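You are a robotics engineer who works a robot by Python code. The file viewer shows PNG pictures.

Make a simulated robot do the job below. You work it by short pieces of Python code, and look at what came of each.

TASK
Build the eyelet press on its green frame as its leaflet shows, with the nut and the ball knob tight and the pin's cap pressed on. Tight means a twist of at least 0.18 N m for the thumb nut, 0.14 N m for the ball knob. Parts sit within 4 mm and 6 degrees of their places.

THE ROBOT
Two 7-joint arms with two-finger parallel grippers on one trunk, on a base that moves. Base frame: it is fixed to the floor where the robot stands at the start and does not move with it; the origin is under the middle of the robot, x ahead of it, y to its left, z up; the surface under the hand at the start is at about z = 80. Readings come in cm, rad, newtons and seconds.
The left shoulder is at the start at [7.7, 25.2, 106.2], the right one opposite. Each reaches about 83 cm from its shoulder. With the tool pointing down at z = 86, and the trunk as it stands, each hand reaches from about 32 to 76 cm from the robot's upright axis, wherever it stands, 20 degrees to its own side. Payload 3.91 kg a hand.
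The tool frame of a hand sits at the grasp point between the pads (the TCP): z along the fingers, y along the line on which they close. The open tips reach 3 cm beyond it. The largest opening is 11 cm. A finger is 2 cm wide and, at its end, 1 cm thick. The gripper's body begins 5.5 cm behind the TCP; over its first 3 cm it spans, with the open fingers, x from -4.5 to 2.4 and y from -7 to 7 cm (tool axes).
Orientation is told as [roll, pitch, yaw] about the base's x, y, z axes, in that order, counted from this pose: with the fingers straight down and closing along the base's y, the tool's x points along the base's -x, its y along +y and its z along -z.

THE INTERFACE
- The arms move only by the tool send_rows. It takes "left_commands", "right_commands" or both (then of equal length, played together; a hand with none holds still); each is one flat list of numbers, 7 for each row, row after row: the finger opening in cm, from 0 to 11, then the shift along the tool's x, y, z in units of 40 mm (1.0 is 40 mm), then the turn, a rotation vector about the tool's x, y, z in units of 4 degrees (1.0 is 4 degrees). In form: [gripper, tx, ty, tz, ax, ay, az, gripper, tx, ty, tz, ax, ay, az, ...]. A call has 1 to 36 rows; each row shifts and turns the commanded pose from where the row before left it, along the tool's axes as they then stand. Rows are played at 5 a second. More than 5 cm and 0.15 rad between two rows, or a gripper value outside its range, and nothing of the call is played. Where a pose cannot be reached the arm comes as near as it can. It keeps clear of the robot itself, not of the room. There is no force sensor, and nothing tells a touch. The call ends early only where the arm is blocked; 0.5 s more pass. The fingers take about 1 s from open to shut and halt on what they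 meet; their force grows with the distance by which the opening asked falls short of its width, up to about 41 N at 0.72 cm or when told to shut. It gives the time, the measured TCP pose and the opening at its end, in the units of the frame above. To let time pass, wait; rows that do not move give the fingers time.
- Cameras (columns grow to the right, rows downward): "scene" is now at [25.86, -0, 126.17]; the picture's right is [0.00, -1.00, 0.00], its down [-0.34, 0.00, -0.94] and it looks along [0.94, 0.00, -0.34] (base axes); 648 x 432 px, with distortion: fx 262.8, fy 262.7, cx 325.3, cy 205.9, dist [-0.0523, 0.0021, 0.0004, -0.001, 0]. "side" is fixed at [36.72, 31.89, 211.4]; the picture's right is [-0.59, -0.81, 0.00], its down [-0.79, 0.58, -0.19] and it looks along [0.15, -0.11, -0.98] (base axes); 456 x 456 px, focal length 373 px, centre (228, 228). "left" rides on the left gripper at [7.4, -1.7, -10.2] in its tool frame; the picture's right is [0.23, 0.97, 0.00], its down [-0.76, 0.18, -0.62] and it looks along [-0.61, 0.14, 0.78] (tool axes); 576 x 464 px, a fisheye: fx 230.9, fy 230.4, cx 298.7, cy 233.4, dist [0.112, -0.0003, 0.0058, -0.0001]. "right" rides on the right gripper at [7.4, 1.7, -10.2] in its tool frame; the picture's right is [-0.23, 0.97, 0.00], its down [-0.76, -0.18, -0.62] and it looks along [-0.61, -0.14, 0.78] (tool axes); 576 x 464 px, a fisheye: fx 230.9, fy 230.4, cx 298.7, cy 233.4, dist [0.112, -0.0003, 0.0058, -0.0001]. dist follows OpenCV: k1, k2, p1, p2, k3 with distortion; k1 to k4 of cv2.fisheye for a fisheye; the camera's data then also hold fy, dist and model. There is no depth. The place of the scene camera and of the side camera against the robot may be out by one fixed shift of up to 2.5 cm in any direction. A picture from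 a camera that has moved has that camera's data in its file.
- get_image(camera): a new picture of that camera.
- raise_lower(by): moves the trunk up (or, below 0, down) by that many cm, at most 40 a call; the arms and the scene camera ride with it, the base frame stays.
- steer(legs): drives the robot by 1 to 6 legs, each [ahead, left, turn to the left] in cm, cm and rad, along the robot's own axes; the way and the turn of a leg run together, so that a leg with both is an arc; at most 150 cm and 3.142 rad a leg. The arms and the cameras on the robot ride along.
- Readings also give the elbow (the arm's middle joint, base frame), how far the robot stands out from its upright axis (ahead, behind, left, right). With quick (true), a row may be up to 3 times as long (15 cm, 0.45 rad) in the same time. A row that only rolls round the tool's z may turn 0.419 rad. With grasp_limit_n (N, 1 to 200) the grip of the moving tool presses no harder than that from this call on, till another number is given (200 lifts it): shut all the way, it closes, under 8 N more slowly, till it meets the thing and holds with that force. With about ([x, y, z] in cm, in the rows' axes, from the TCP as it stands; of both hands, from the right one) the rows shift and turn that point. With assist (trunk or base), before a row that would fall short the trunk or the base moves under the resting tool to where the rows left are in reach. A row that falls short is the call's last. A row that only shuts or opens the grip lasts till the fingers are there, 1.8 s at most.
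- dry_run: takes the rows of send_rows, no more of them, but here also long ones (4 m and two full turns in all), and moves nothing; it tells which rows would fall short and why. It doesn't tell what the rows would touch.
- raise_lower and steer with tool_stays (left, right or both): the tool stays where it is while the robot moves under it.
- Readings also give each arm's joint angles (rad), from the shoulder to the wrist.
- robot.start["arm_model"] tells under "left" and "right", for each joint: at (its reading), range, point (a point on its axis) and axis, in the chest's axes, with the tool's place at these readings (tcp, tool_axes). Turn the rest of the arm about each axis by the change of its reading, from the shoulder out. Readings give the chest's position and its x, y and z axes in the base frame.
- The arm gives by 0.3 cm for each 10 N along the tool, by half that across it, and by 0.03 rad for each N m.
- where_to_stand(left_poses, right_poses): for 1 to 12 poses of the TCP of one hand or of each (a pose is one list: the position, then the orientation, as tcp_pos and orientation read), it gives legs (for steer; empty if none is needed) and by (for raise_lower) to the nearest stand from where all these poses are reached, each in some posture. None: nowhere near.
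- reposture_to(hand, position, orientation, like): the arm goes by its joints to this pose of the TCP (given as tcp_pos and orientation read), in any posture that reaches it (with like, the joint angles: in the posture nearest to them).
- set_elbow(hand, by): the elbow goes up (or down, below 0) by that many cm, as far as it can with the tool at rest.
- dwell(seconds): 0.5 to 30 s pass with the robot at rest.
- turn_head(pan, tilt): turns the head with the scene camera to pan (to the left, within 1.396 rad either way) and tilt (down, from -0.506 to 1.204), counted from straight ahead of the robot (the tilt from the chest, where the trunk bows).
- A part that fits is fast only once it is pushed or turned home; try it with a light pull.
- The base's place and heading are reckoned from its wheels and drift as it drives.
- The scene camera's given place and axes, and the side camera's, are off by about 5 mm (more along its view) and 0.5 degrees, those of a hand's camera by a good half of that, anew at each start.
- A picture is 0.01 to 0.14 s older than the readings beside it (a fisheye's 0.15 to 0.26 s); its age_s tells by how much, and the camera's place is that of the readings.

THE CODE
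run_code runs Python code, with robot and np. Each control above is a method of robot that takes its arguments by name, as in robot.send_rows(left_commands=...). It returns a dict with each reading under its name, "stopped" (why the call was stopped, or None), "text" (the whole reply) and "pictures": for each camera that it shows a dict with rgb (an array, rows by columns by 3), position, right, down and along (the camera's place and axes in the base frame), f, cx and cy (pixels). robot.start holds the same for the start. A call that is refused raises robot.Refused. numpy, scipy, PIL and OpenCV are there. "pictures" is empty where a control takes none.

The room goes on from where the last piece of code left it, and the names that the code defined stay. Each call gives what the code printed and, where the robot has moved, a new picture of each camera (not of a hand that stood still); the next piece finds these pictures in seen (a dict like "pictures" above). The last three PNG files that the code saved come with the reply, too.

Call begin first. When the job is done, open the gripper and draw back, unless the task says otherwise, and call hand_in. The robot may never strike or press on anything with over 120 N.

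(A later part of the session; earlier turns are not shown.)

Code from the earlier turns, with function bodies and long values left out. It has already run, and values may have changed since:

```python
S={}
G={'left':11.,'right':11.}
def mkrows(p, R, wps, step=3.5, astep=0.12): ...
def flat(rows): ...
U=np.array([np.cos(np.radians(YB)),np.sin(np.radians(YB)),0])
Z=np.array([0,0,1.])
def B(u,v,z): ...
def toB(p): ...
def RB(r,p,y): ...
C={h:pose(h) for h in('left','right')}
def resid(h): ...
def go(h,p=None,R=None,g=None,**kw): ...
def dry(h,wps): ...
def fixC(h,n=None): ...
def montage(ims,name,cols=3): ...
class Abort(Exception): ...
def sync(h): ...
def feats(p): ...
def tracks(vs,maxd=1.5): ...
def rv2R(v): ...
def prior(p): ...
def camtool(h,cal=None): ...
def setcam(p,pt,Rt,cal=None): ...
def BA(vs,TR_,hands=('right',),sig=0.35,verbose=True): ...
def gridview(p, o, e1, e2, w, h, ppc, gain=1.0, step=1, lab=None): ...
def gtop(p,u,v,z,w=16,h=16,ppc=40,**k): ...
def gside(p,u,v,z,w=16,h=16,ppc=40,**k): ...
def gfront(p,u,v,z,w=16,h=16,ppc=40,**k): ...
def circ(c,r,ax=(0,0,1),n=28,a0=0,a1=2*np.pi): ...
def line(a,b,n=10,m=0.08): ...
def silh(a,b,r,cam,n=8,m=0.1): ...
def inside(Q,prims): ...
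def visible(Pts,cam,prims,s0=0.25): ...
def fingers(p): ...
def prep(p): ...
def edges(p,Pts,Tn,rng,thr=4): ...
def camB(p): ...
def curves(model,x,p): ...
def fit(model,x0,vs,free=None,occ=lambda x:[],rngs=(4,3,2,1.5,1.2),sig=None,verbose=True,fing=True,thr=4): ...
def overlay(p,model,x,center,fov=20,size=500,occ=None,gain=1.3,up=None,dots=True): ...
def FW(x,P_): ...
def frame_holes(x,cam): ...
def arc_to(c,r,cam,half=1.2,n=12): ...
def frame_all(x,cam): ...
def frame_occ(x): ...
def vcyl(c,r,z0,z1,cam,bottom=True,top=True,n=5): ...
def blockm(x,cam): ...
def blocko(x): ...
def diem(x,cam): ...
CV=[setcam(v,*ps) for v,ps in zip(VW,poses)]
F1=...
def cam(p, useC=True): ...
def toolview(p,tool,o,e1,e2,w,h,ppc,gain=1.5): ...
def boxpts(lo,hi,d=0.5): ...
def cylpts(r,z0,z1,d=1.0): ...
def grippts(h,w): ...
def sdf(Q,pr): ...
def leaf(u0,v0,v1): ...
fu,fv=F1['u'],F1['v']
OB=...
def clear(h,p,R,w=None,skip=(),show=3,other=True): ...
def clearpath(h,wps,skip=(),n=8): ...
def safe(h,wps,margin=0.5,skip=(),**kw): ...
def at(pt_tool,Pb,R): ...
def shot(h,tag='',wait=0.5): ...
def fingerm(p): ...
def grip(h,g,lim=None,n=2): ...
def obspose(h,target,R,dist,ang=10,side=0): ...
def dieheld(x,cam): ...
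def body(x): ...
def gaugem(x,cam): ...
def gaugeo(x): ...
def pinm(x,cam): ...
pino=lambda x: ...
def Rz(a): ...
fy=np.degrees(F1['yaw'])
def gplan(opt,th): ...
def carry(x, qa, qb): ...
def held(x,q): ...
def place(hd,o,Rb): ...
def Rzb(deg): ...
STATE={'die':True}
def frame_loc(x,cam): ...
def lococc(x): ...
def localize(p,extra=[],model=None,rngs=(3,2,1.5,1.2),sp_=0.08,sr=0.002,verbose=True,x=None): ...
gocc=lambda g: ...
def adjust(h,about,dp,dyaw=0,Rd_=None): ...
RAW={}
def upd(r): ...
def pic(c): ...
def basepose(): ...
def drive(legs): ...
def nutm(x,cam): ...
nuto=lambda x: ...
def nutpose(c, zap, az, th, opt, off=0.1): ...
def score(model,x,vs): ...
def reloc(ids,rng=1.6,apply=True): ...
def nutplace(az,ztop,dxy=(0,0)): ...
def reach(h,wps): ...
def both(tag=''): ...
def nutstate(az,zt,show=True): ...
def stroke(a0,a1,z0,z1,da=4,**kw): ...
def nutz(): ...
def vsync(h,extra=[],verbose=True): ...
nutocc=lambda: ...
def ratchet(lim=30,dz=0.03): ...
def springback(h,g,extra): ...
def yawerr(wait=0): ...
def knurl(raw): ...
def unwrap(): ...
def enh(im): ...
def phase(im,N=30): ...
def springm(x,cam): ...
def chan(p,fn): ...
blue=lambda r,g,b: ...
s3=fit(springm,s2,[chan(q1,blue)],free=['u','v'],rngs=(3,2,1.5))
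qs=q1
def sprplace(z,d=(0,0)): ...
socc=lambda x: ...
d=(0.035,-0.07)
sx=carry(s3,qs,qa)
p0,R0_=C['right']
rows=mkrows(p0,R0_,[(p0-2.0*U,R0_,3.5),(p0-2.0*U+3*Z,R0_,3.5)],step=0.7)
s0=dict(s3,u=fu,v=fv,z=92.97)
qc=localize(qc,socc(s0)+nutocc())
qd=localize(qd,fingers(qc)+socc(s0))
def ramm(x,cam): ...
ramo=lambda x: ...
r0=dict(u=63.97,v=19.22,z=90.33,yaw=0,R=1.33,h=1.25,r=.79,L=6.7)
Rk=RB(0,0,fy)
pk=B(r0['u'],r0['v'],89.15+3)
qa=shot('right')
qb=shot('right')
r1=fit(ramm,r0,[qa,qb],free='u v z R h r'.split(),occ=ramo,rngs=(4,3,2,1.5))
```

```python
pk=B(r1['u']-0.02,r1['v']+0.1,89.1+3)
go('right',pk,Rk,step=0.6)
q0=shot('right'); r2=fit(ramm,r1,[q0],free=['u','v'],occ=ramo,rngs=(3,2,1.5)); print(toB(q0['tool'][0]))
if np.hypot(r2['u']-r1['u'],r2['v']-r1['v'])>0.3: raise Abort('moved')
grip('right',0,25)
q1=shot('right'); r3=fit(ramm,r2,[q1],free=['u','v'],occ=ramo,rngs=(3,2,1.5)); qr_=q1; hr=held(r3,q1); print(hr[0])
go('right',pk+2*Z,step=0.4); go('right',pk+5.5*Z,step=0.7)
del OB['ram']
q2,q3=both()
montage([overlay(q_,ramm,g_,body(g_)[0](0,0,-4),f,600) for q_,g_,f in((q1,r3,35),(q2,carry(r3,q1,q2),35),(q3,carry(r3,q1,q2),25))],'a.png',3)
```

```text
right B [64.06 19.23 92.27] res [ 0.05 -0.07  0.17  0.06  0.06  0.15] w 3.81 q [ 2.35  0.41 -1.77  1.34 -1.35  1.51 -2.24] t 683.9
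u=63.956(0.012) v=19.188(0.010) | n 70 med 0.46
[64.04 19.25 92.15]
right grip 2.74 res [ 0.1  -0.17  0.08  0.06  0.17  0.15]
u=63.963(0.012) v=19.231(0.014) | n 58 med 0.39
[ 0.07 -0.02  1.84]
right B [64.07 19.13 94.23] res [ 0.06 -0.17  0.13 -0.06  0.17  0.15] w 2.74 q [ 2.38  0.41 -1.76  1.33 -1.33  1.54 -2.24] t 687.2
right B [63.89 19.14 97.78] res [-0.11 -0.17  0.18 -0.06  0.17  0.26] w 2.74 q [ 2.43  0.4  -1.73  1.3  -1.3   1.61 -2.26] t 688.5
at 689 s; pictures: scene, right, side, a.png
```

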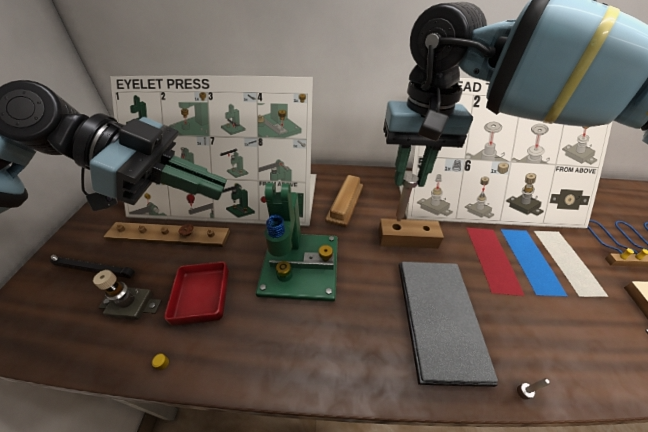

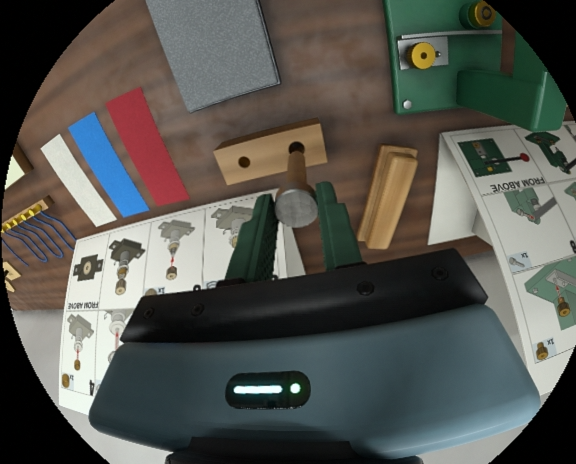

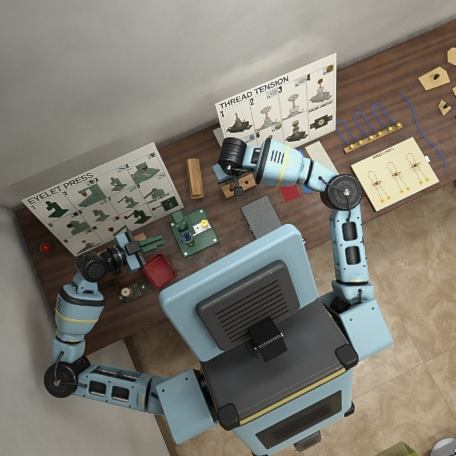

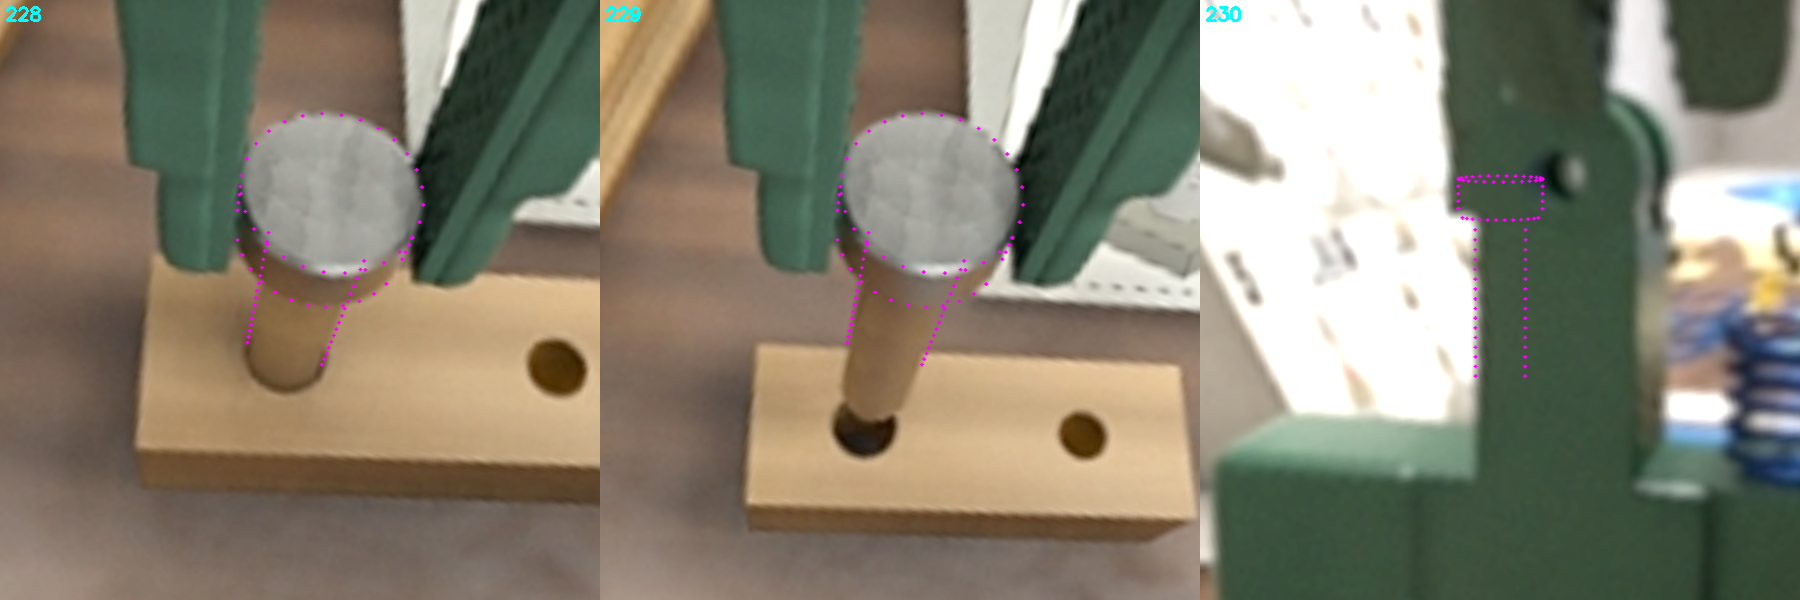

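```python
def ramplace(z,d=(0,0),Rb=np.eye(3)): return place(hr,(fu+d[0],fv+d[1],z),Rb)
p_,R_=ramplace(107.0)
safe('right',[(B(60,21,105),Rk),(B(51,28,110.5),R_),(p_+1*Z-1.5*U,R_),(p_,R_)],step=2.2)
qa,qb=both(); rx=carry(r3,qr_,qa); rocc=lambda x:[('cyl',body(x)[0](0,0,0),body(x)[0](0,0,-10.3),0.9)]+ramo(x)
qa=localize(qa,socc(s0)+nutocc()+rocc(rx)); qb=localize(qb,fingers(qa)+socc(s0)+rocc(rx)); rx=carry(r3,qr_,qa); rx['L']=8.5; print({k:round(float(rx[k]),3) for k in('u','v','z','rx','ry')},fu,fv)
montage([overlay(q_,lambda x,c:ramm(rx,c)+springm(s0,c),F1,(fu,fv,z_),f,800) for q_,f,z_ in((qa,35,100),(qb,30,97))],'a.png',2)
```

```text
clear [(11.77, 'finger', 'leafR'), (13.52, 'finger', 'forktop'), (8.48, 'finger', 'o_f-1'), (7.27, 'finger', 'forktop')]
right B [ 53.23  40.3  108.85] res [-0.01 -0.03  0.01 -0.11  0.1   0.14] w 2.74 q [ 2.63 -0.06 -1.6   1.15 -1.09  1.72 -1.9 ] t 693.0
loc 231 [-0.07 -0.05  0.18] [ 0.1  -0.    0.01] n 175 med 0.19
loc 232 [-0.13  0.22  0.01] [-0.25 -0.02 -0.02] n 225 med 0.25
{'u': 53.088, 'v': 40.233, 'z': 107.22, 'rx': 0.001, 'ry': -0.0} 53.159445038665844 40.29997846265786
at 693 s; pictures: scene, right, side, a.png
```

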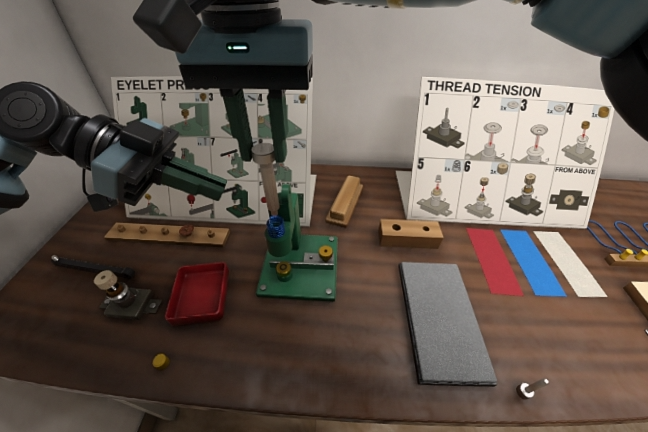

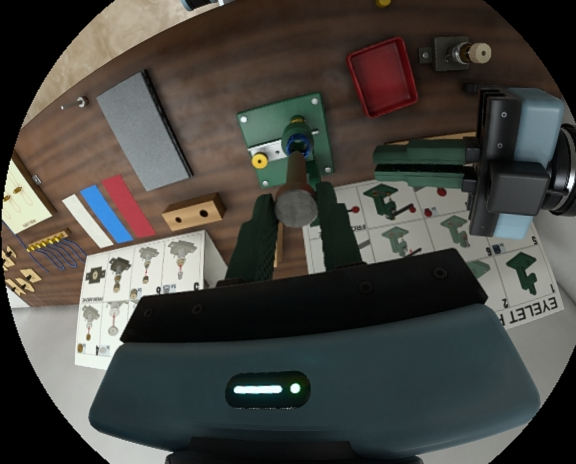

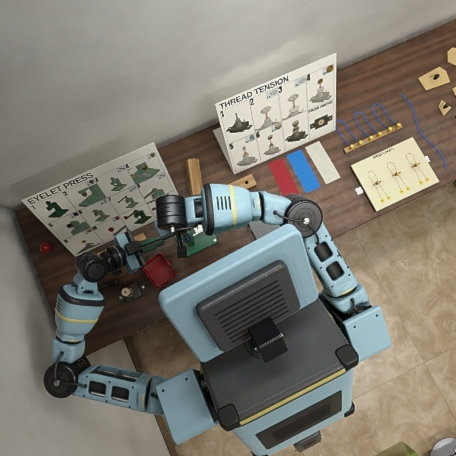

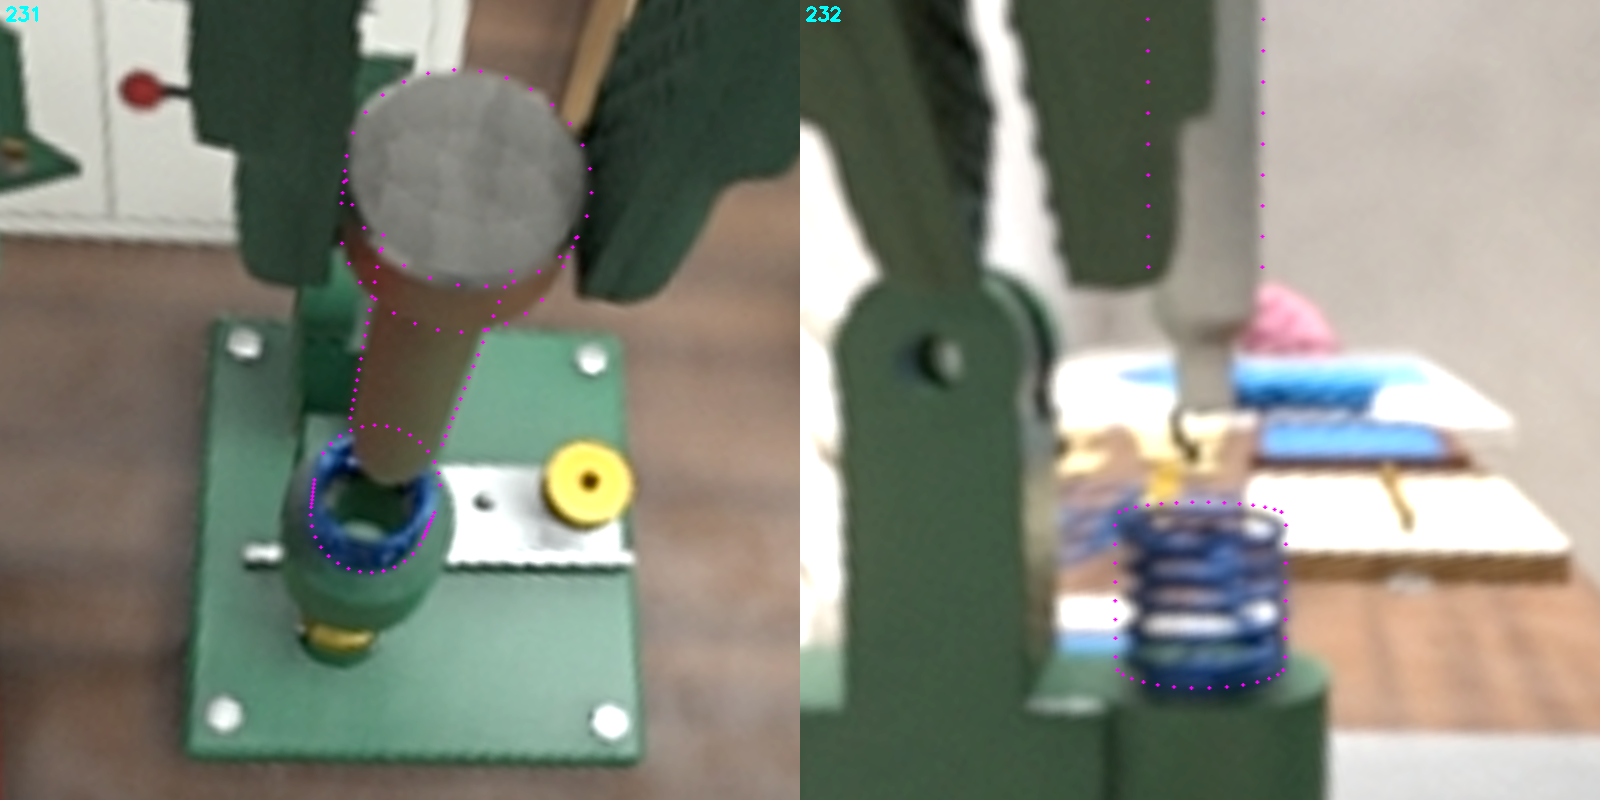

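```python
d=np.array([0.06,0.06]); ims=[]
def ramstep(z):
    go('right',*ramplace(z,d),step=0.35,v=False)
    qa,qb=both(); rx=carry(r3,qr_,qa); qa=localize(qa,socc(s0)+nutocc()+rocc(rx),verbose=False); qb=localize(qb,fingers(qa)+socc(s0)+rocc(rx),verbose=False); rx=carry(r3,qr_,qa); rx['L']=9
    print(z,{k:round(float(rx[k]),3) for k in('u','v','z','rx','ry')},resid('right'))
    ims.extend([overlay(q_,lambda x,c:ramm(rx,c)+springm(s0,c),F1,(fu,fv,z_),f,600) for q_,f,z_ in((qa,32,97),(qb,30,94))]); return rx
rx=ramstep(104.3); d+=np.array([fu-rx['u'],fv-rx['v']])*0.8
rx=ramstep(102.6)
montage(ims,'a.png',2)
```

```text
104.3 {'u': 53.194, 'v': 40.26, 'z': 104.44, 'rx': 0.0, 'ry': 0.001} [ 0.11 -0.1  -0.    0.    0.1   0.03]
102.6 {'u': 53.154, 'v': 40.258, 'z': 102.68, 'rx': -0.0, 'ry': -0.0} [ 0.01 -0.14 -0.13  0.    0.1   0.03]
at 698 s; pictures: scene, right, side, a.png
```

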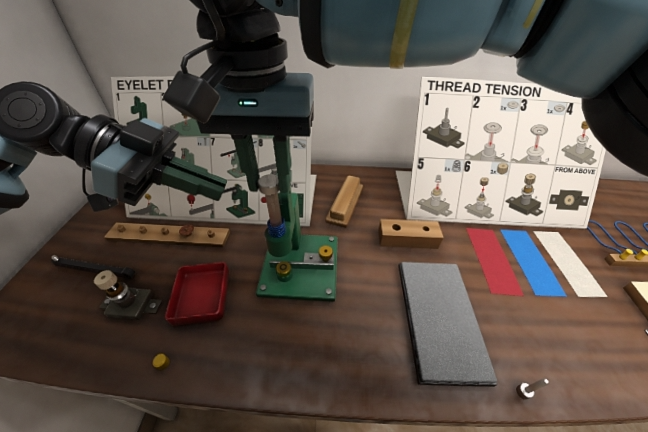

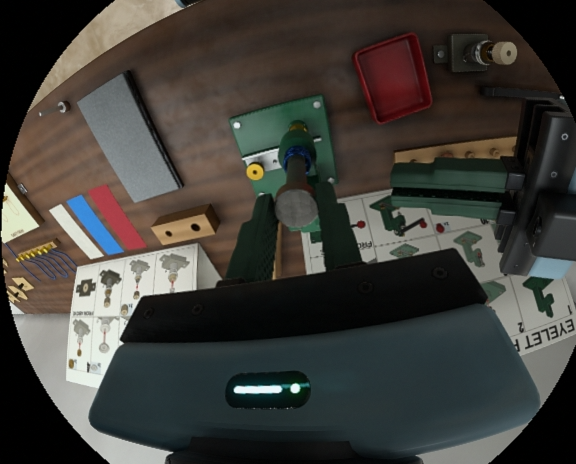

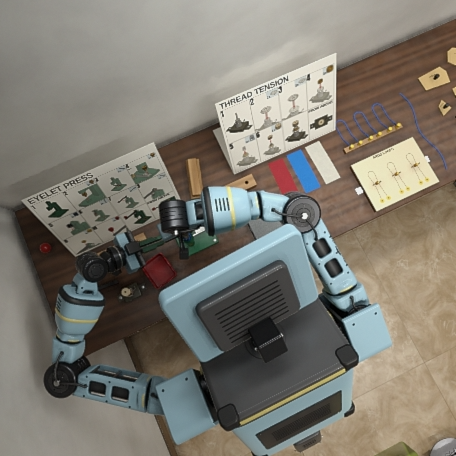

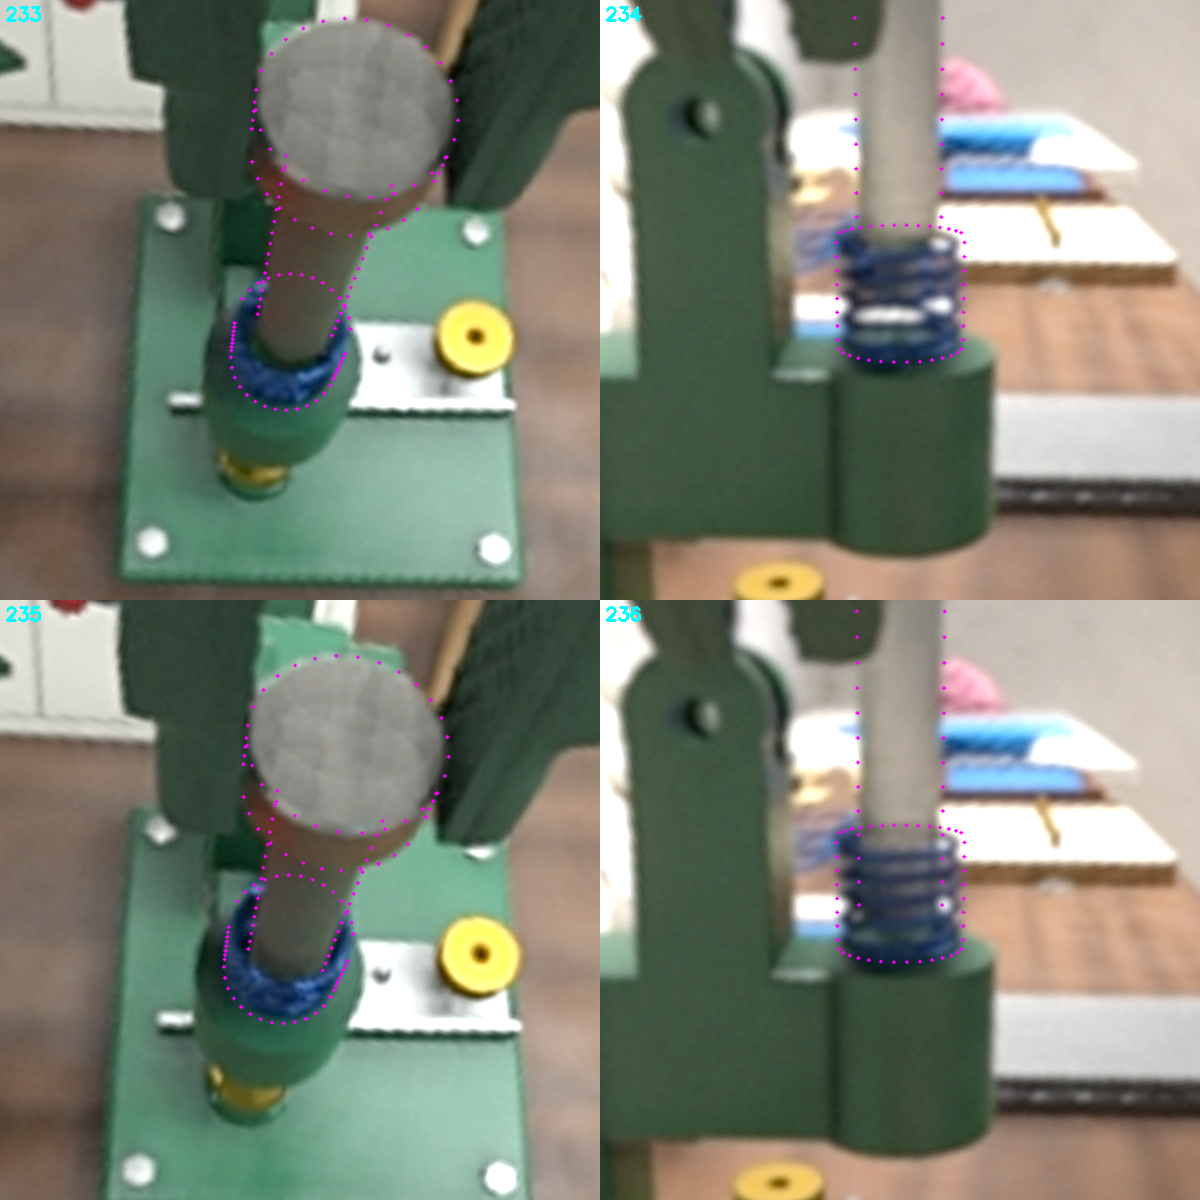

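```python
ims=[]; d+=np.array([0.0,0.02])
for z in(102.1,101.6,100.5,99,97.6,96.9):
    rx=ramstep(z)
    if rx['z']-z>0.28: print('caught'); break
montage(ims[-2:],'a.png',2)
```

```text
102.1 {'u': 53.094, 'v': 40.308, 'z': 102.228, 'rx': -0.001, 'ry': -0.0} [-0.06 -0.1  -0.03  0.    0.1   0.03]
101.6 {'u': 53.121, 'v': 40.299, 'z': 101.696, 'rx': 0.0, 'ry': 0.0} [-0.12 -0.32 -0.    0.    0.1   0.03]
100.5 {'u': 53.091, 'v': 40.348, 'z': 100.681, 'rx': -0.001, 'ry': -0.0} [-0.07 -0.17  0.1  -0.11  0.1   0.03]
99 {'u': 53.133, 'v': 40.35, 'z': 99.153, 'rx': -0.001, 'ry': 0.0} [-0.13 -0.09  0.26 -0.11  0.1   0.03]
97.6 {'u': 53.134, 'v': 40.332, 'z': 97.655, 'rx': 0.0, 'ry': -0.0} [-0.09 -0.17  0.02  0.    0.1   0.03]
96.9 {'u': 53.118, 'v': 40.335, 'z': 97.061, 'rx': -0.001, 'ry': -0.0} [-0.04 -0.07  0.11 -0.11  0.1   0.03]
at 706 s; pictures: scene, right, side, a.png
```

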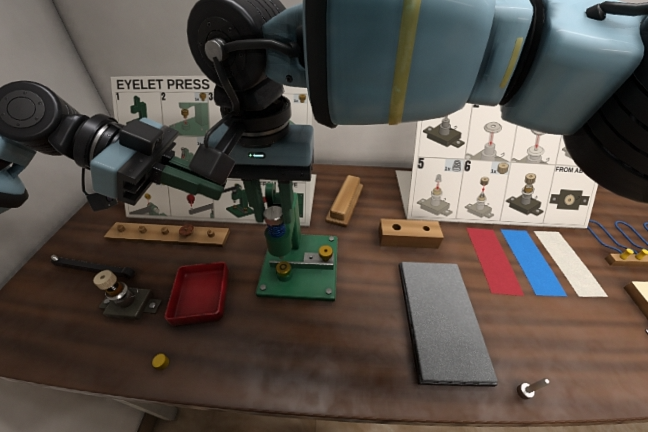

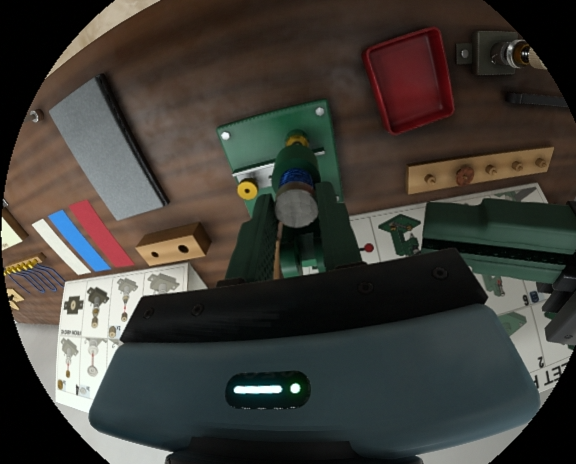

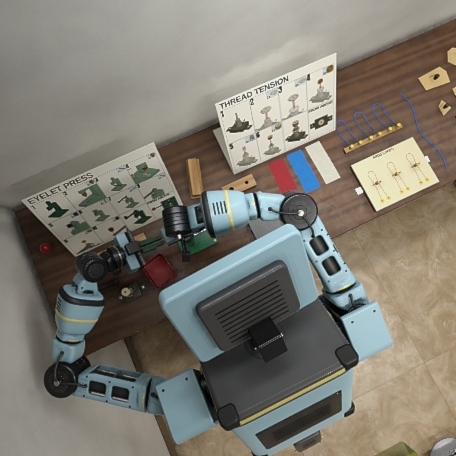

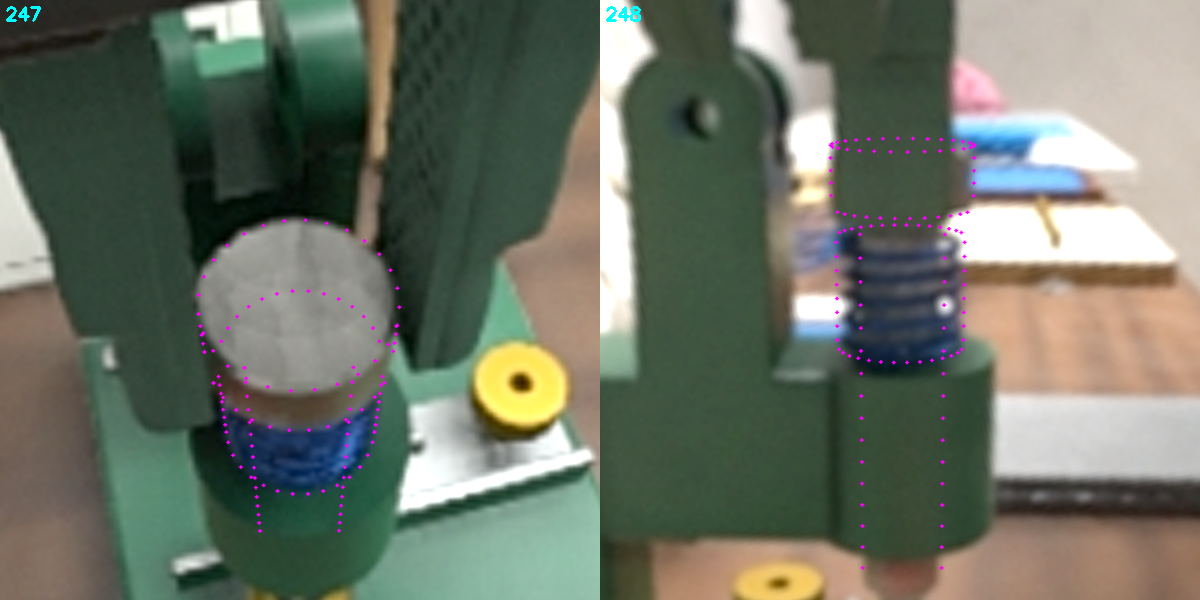

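```python
ims=[]; rx=ramstep(96.5)
grip('right',4.2)
OB['spring']=('cyl',(fu,fv,93),(fu,fv,96.7),1.38)
safe('right',[(C['right'][0]+6*Z,)],step=1.2,margin=0.3)
qa,qb=both(); r5=dict(r3,u=fu,v=fv,z=96.6,L=1.6)
qa=localize(qa,socc(s0)+nutocc()+rocc(r5)); qb=localize(qb,fingers(qa)+socc(s0)+rocc(r5))
r5=fit(ramm,r5,[qa,qb],free=['u','v','z'],occ=ramo,rngs=(3,2,1.5))
montage([overlay(q_,lambda x,c:ramm(r5,c),F1,(fu,fv,z_),f,700) for q_,f,z_ in((qa,32,95),(qb,40,92))],'a.png',2)
```

```text
96.5 {'u': 53.103, 'v': 40.343, 'z': 96.641, 'rx': -0.004, 'ry': -0.002} [-0.1  -0.03  0.11 -0.17  0.04  0.03]
right grip 4.26 res [-0.05  0.01  0.13 -0.17  0.04  0.03]
clear [(0.59, 'finger', 'spring')]
right B [ 53.12  40.33 104.28] res [-0.15 -0.1  -0.06 -0.17  0.04  0.14] w 4.26 q [ 2.57 -0.04 -1.65  1.24 -1.12  1.63 -1.86] t 709.8
loc 251 [-0.11 -0.06  0.09] [-0.   -0.07 -0.02] n 233 med 0.24
loc 252 [-0.16  0.19 -0.01] [-0.06 -0.02  0.  ] n 222 med 0.31
u=53.141(0.011) v=40.382(0.015) z=96.558(0.013) | n 129 med 0.49
at 710 s; pictures: scene, right, side, a.png
```

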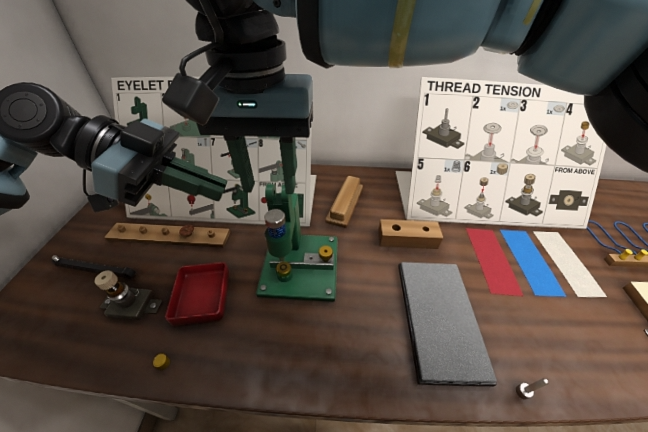

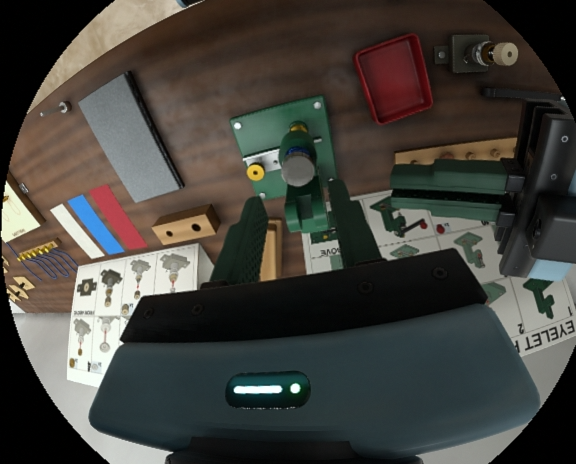

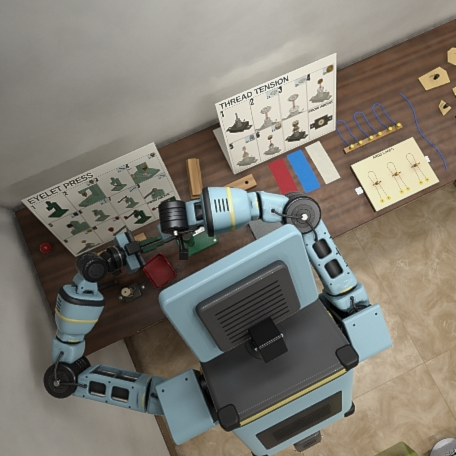

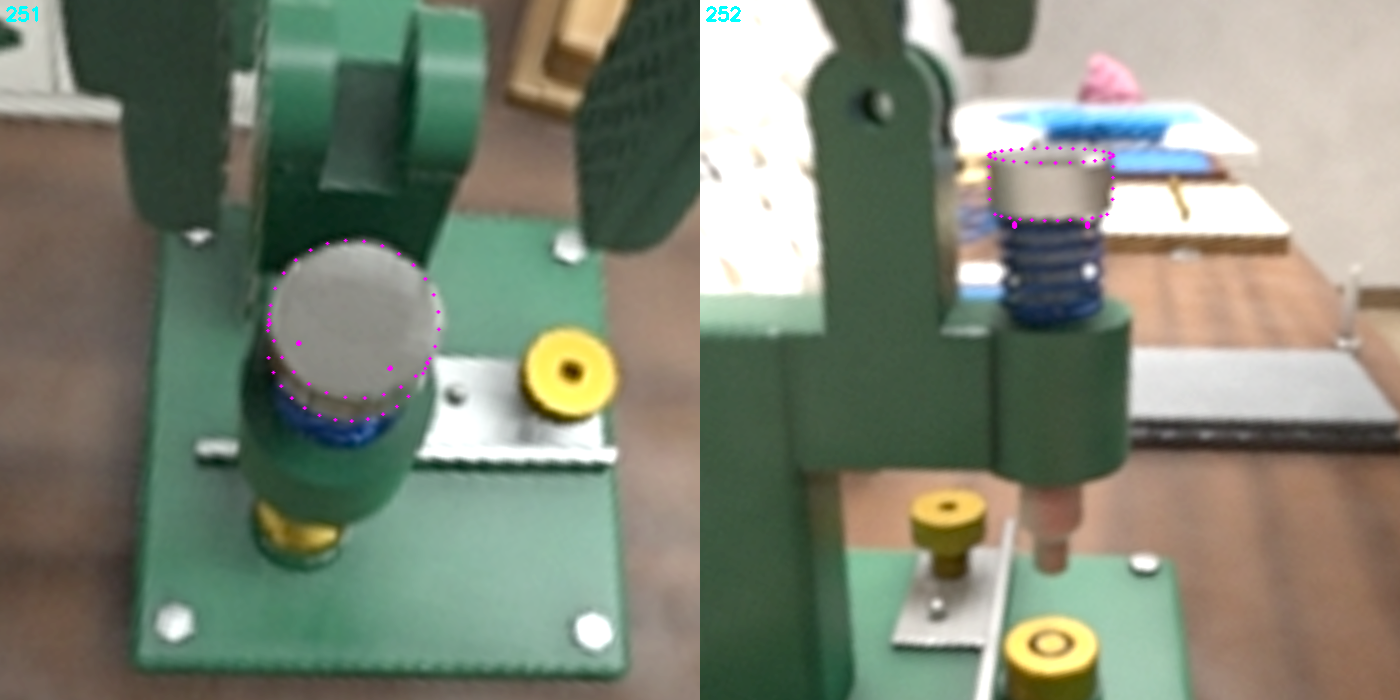

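```python
safe('right',[(B(52,22,104),RB(0,0,0))],step=2.5)
montage([gridview(CV[i],(20,90,0),(0,-1,0),(-1,0,0),50,60,12,step=5,lab=i) for i in(22,23)]+[gridview(CV[i],(58,82,80),(0,-1,0),(-1,0,0),50,60,12,step=5,lab=i) for i in(15,)],'a.png',3)
print(RAW['stands out'],toB(S['left_elbow']),toB(basepose()[0]))
```

```text
clear [(3.19, 'finger', 'forktop')]
right B [ 51.97  21.92 104.09] res [-0.03 -0.08  0.09  0.   -0.06  0.16] w 4.26 q [ 2.58  0.51 -1.65  1.74 -1.16  1.65 -1.92] t 712.3
[55.8, 31.1, 60.3, 45.1] [ 30.59  86.14 103.1 ] [ 4.32 32.74  0.  ]
at 712 s; pictures: scene, right, side, a.png
```

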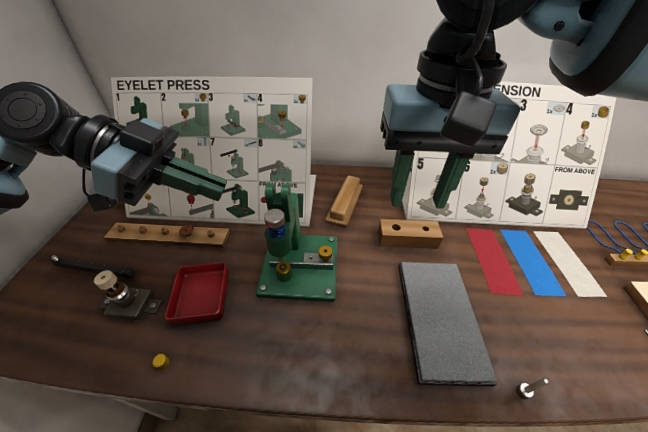

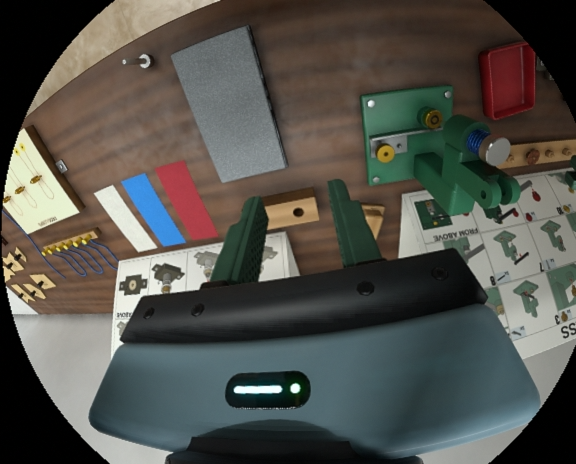

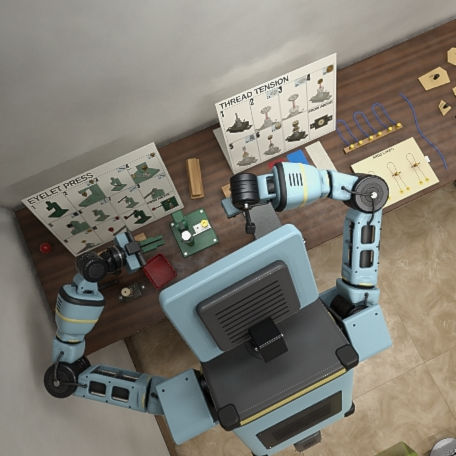

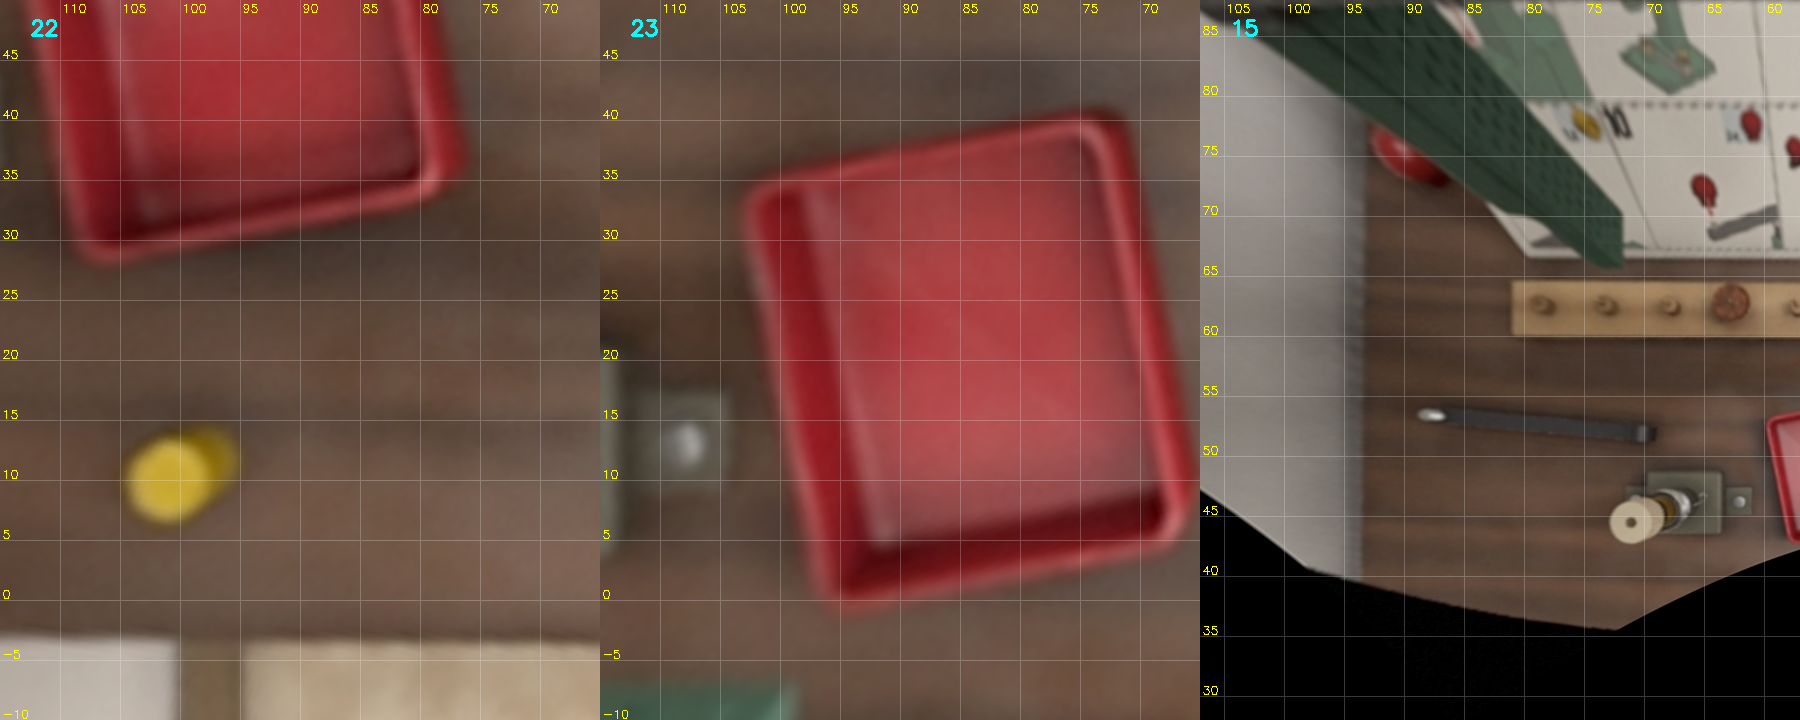

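```python
OB['wall']=('box',(-50,95.5,0),(120,110,200))
safe('left',[(B(50,48,106),RB(0,-40,-70)),(B(46,44,108),RB(0,0,-30))],step=2.5); print(RAW['stands out'])
safe('right',[(B(50,12,104),RB(0,0,0))],step=2.5)
r=drive([[0,-10,0]]); upd(robot.turn_head(pan=0.2,tilt=0.75))
sync('left'); sync('right')
STATE['ram']=True
def frame_loc(x,cam):
    w=lambda *a:FW(x,a); cs=frame_all(x,cam)
    cs=cs[3:]+[circ(w(0,0,x['zb']+1.2),0.62),circ(w(0,0,x['zb']+1.2),0.34,n=14),circ(w(0,0,x['zb']+1.15),1.24)]
    del cs[5:7]
    cs+=[circ(w(x['su'],x['v2'],84.15),1.23),circ(w(x['su'],x['v2'],84.15),0.28,n=10)]
    return cs
def lococc(x):
    u,v=x['u'],x['v']; s_=FW(x,(x['su'],x['v2'],0))
    return frame_occ(x)+[('cyl',(u,v,82),(u,v,83.8),1.15),('cyl',(u,v,93),(u,v,96.6),1.35),('cyl',(u,v,86),(u,v,90),0.8),('cyl',(s_[0],s_[1],82.9),(s_[0],s_[1],84.05),1.15),('box',(u+1.5,v-8.7,81),(u+2,v+3,82.8))]
ids=[]
safe('left',[(B(52,52,103),RB(0,0,-30))],step=2.5); ids.append(shot('left')['id'])
safe('right',[(B(54,25,99),RB(20,0,0))],step=2.5); ids.append(shot('right')['id'])
safe('left',[(B(56,56,102),RB(-10,0,0))],step=2.5); ids.append(shot('left')['id'])
safe('right',[(B(50,28,100),RB(0,-10,20))],step=2.5); ids.append(shot('right')['id'])
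vs,x=reloc(ids); fixC('left'); fixC('right'); print(RAW['stands out'],toB(basepose()[0]))
montage([overlay(q_,frame_loc,x,(55,39,88),60,600,lococc) for q_ in vs],'a.png',2)
```

```text
clear [(5.4, 'finger', 'forktop'), (8.03, 'finger', 'forktop')]
left B [ 46.    43.75 107.78] res [-0.   -0.25 -0.22 -0.    0.    0.19] w 0.59 q [ 2.61  0.55 -1.49  1.89  2.07 -1.75  0.88] t 715.5
[52.7, 31.1, 46.3, 45.2]
clear [(10.96, 'body', 'o_body')]
right B [ 50.11  11.91 104.11] res [ 0.11 -0.09  0.11  0.   -0.06  0.04] w 4.26 q [ 2.62  0.8  -1.67  1.9  -1.17  1.7  -2.04] t 717.0
left [-0.03 -0.79 -0.02 -0.1   0.06  0.08]
right [ 0.08 -0.68  0.14 -0.11  0.    0.1 ]
base [ 4.27 23.    0.  ] -0.47117469597580985
clear [(6.02, 'finger', 'spring')]
left B [ 51.97  52.18 103.16] res [-0.03  0.18  0.16 -0.2   0.11 -0.04] w 0.59 q [ 2.49  0.98 -1.54  1.85  1.86 -1.82  0.39] t 722.4
clear [(9.67, 'finger', 'fork')]
right B [54.07 25.12 98.95] res [ 0.07  0.12 -0.05 -0.    0.06  0.04] w 4.26 q [ 2.39  0.31 -1.59  1.61 -1.22  1.28 -1.86] t 725.4
clear [(9.49, 'finger', 'forktop')]
left B [ 56.06  56.21 102.01] res [ 0.06  0.21  0.01 -0.03  0.11 -0.01] w 0.59 q [ 2.42  1.04 -1.53  1.65  1.89 -1.74  0.68] t 727.2
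clear [(7.94, 'finger', 'spring')]
right B [ 50.17  28.05 100.01] res [ 0.17  0.05  0.01 -0.08  0.06  0.09] w 4.26 q [ 2.55  0.12 -1.66  1.66 -1.32  1.44 -1.98] t 729.2
coarse (np.float32(39891.68), np.float64(-4.440892098500626e-16), np.float64(-0.2000000000000004))
u=53.210(0.004) v=40.165(0.005) yaw=-0.010(0.001) | n 903 med 0.30
shift -0.05015357383822305 0.1344905754572423 0.045179208167827084
fix left [ 0.01  0.2   0.08 -0.11  0.11 -0.02] 2
fix right [ 0.12  0.08 -0.02 -0.04  0.06  0.07] 2
[57.0, 31.1, 59.0, 32.2] [ 4.24 23.09  0.  ]
at 730 s; pictures: scene, right, left, side, a.png
```

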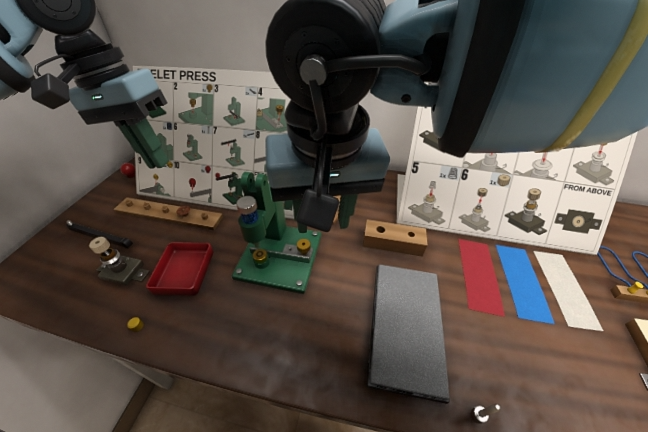

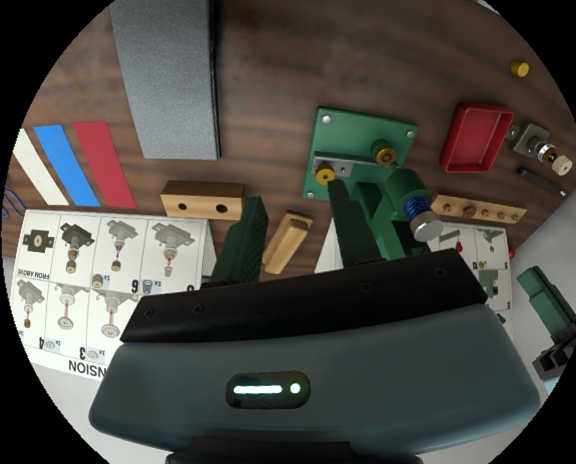

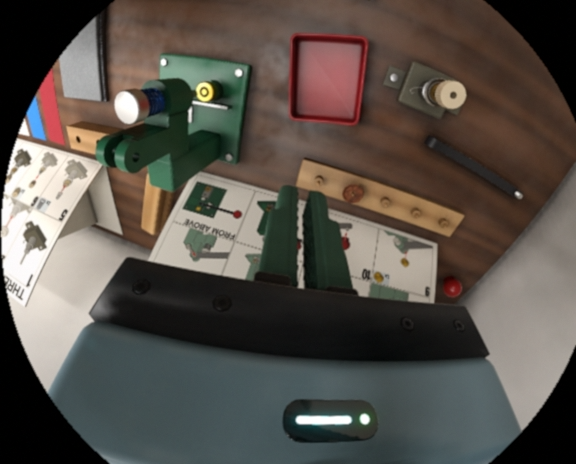

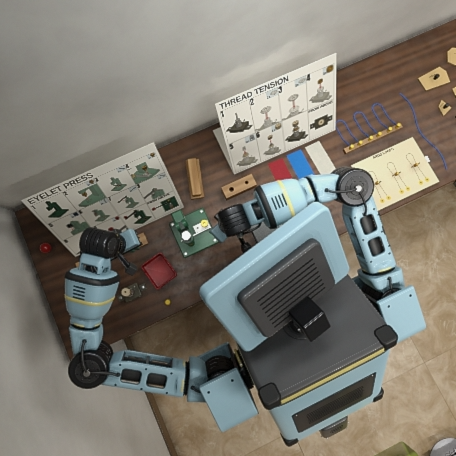

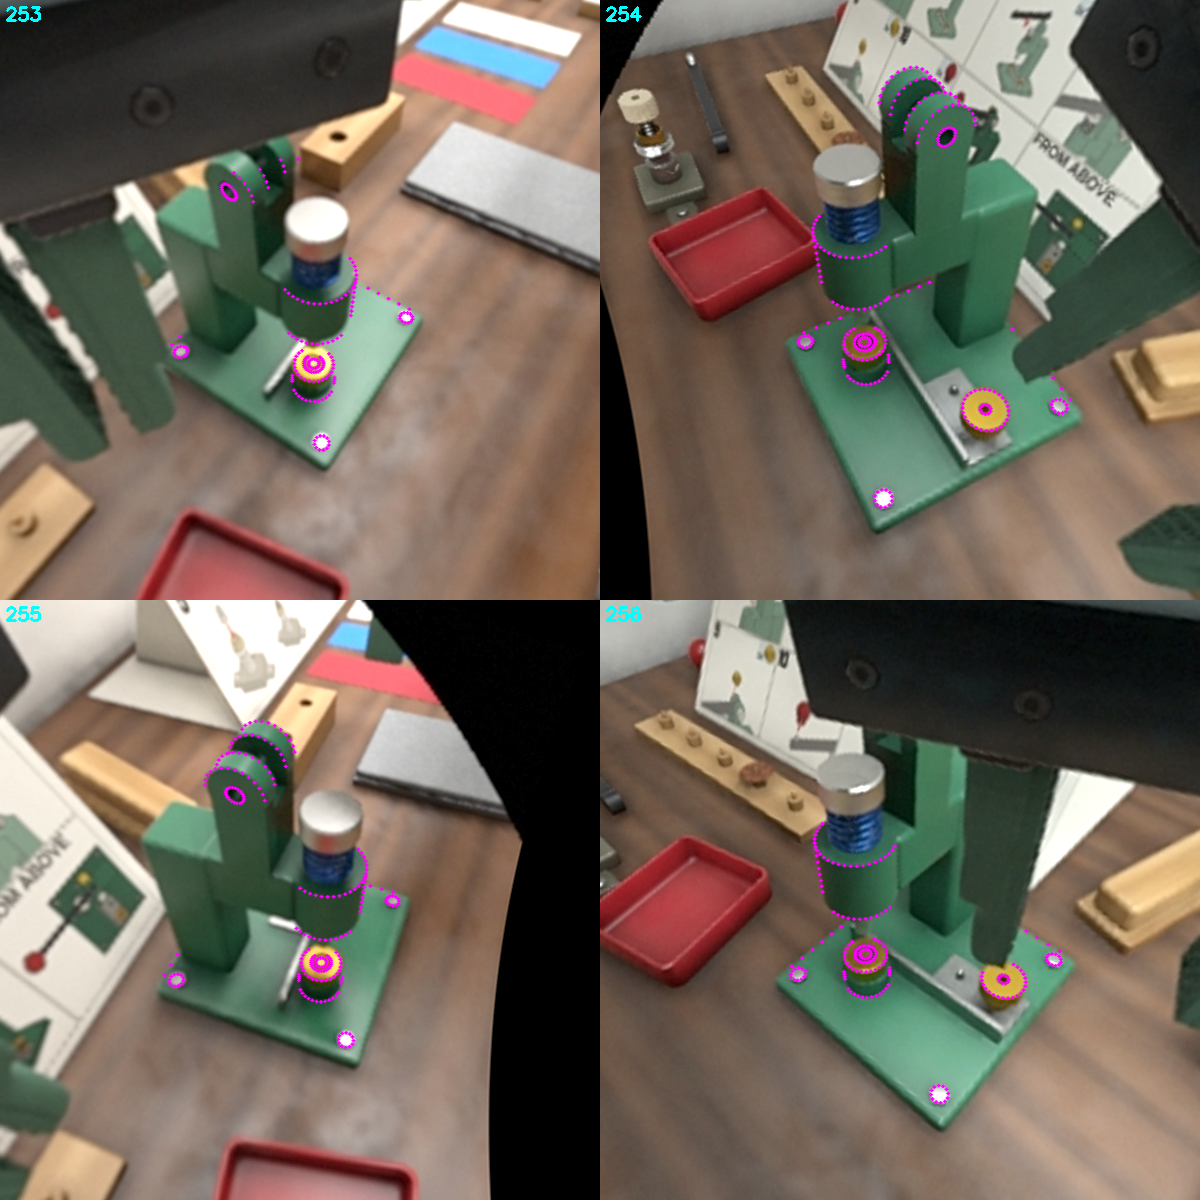

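```python
safe('right',[(B(50,0,102),RB(0,0,0))],step=2.5)
def wallchk():
    v=toB(basepose()[0])[1]+RAW['stands out'][2]; print('   left extent V',round(v,1),'elbow',toB(S['left_elbow'])); return v
lv=[]
for p,R in [(B(55,70,96),RB(0,0,0)),(B(58,78,93),RB(0,0,0)),(B(52,75,93),RB(0,0,-90)),(B(55,76,91),RB(0,-35,0)),(B(63,80,96),RB(0,-20,20))]:
    try: safe('left',[(p,R)],step=2.5,astep=0.1,margin=1.5); lv.append(shot('left','lever')); wallchk()
    except Abort as e: print(e)
montage([gtop(q,54,78,81.7,24,14,36,gain=1.8) for q in lv],'a.png',2)
```

```text
clear [(11.14, 'finger', 'spring')]
right B [ 49.82   0.03 101.98] res [-0.18  0.03 -0.02  0.11 -0.23 -0.14] w 4.26 q [ 2.63  0.85 -1.73  1.94 -1.2   1.66 -2.06] t 732.5
clear [(7.11, 'finger', 'tens')]
left B [55.02 69.85 96.11] res [ 0.02 -0.15  0.11  0.06 -0.06 -0.31] w 0.59 q [ 2.38  1.22 -1.63  1.58  1.66 -1.74  0.37] t 734.2
   left extent V 84.8 elbow [ 25.75  78.54 109.42]
clear [(6.5, 'finger', 'rack')]
left B [58.29 77.86 93.  ] res [ 0.29 -0.14 -0.    0.06  0.06 -0.31] w 0.59 q [ 2.29  1.17 -1.64  1.24  1.61 -1.67  0.08] t 736.0
   left extent V 84.9 elbow [ 27.33  77.5  109.07]
clear [(3.75, 'finger', 'tens')]
left B [51.95 74.83 93.08] res [-0.05 -0.17  0.08  0.17 -0.34 -0.38] w 0.59 q [ 2.22  1.36 -1.54  1.61  1.59 -1.69 -1.31] t 740.0
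   left extent V 86.1 elbow [ 21.71  80.18 108.35]
clear [(3.78, 'finger', 'tens')]
left B [55.15 76.02 90.87] res [ 0.15  0.02 -0.13  0.19 -0.3  -0.52] w 0.59 q [ 2.01  1.6  -1.49  1.87  1.38 -0.96  0.33] t 744.4
   left extent V 87.6 elbow [ 13.71  81.2  107.1 ]
clear [(5.51, 'finger', 'rack')]
left B [63.27 79.94 96.11] res [ 0.27 -0.06  0.11 -0.18  0.18 -0.24] w 0.59 q [ 2.16  1.19 -1.37  1.28  1.37 -1.48  0.43] t 746.3
   left extent V 86.0 elbow [ 27.05  77.55 107.63]
at 747 s; pictures: scene, right, left, side, a.png
```

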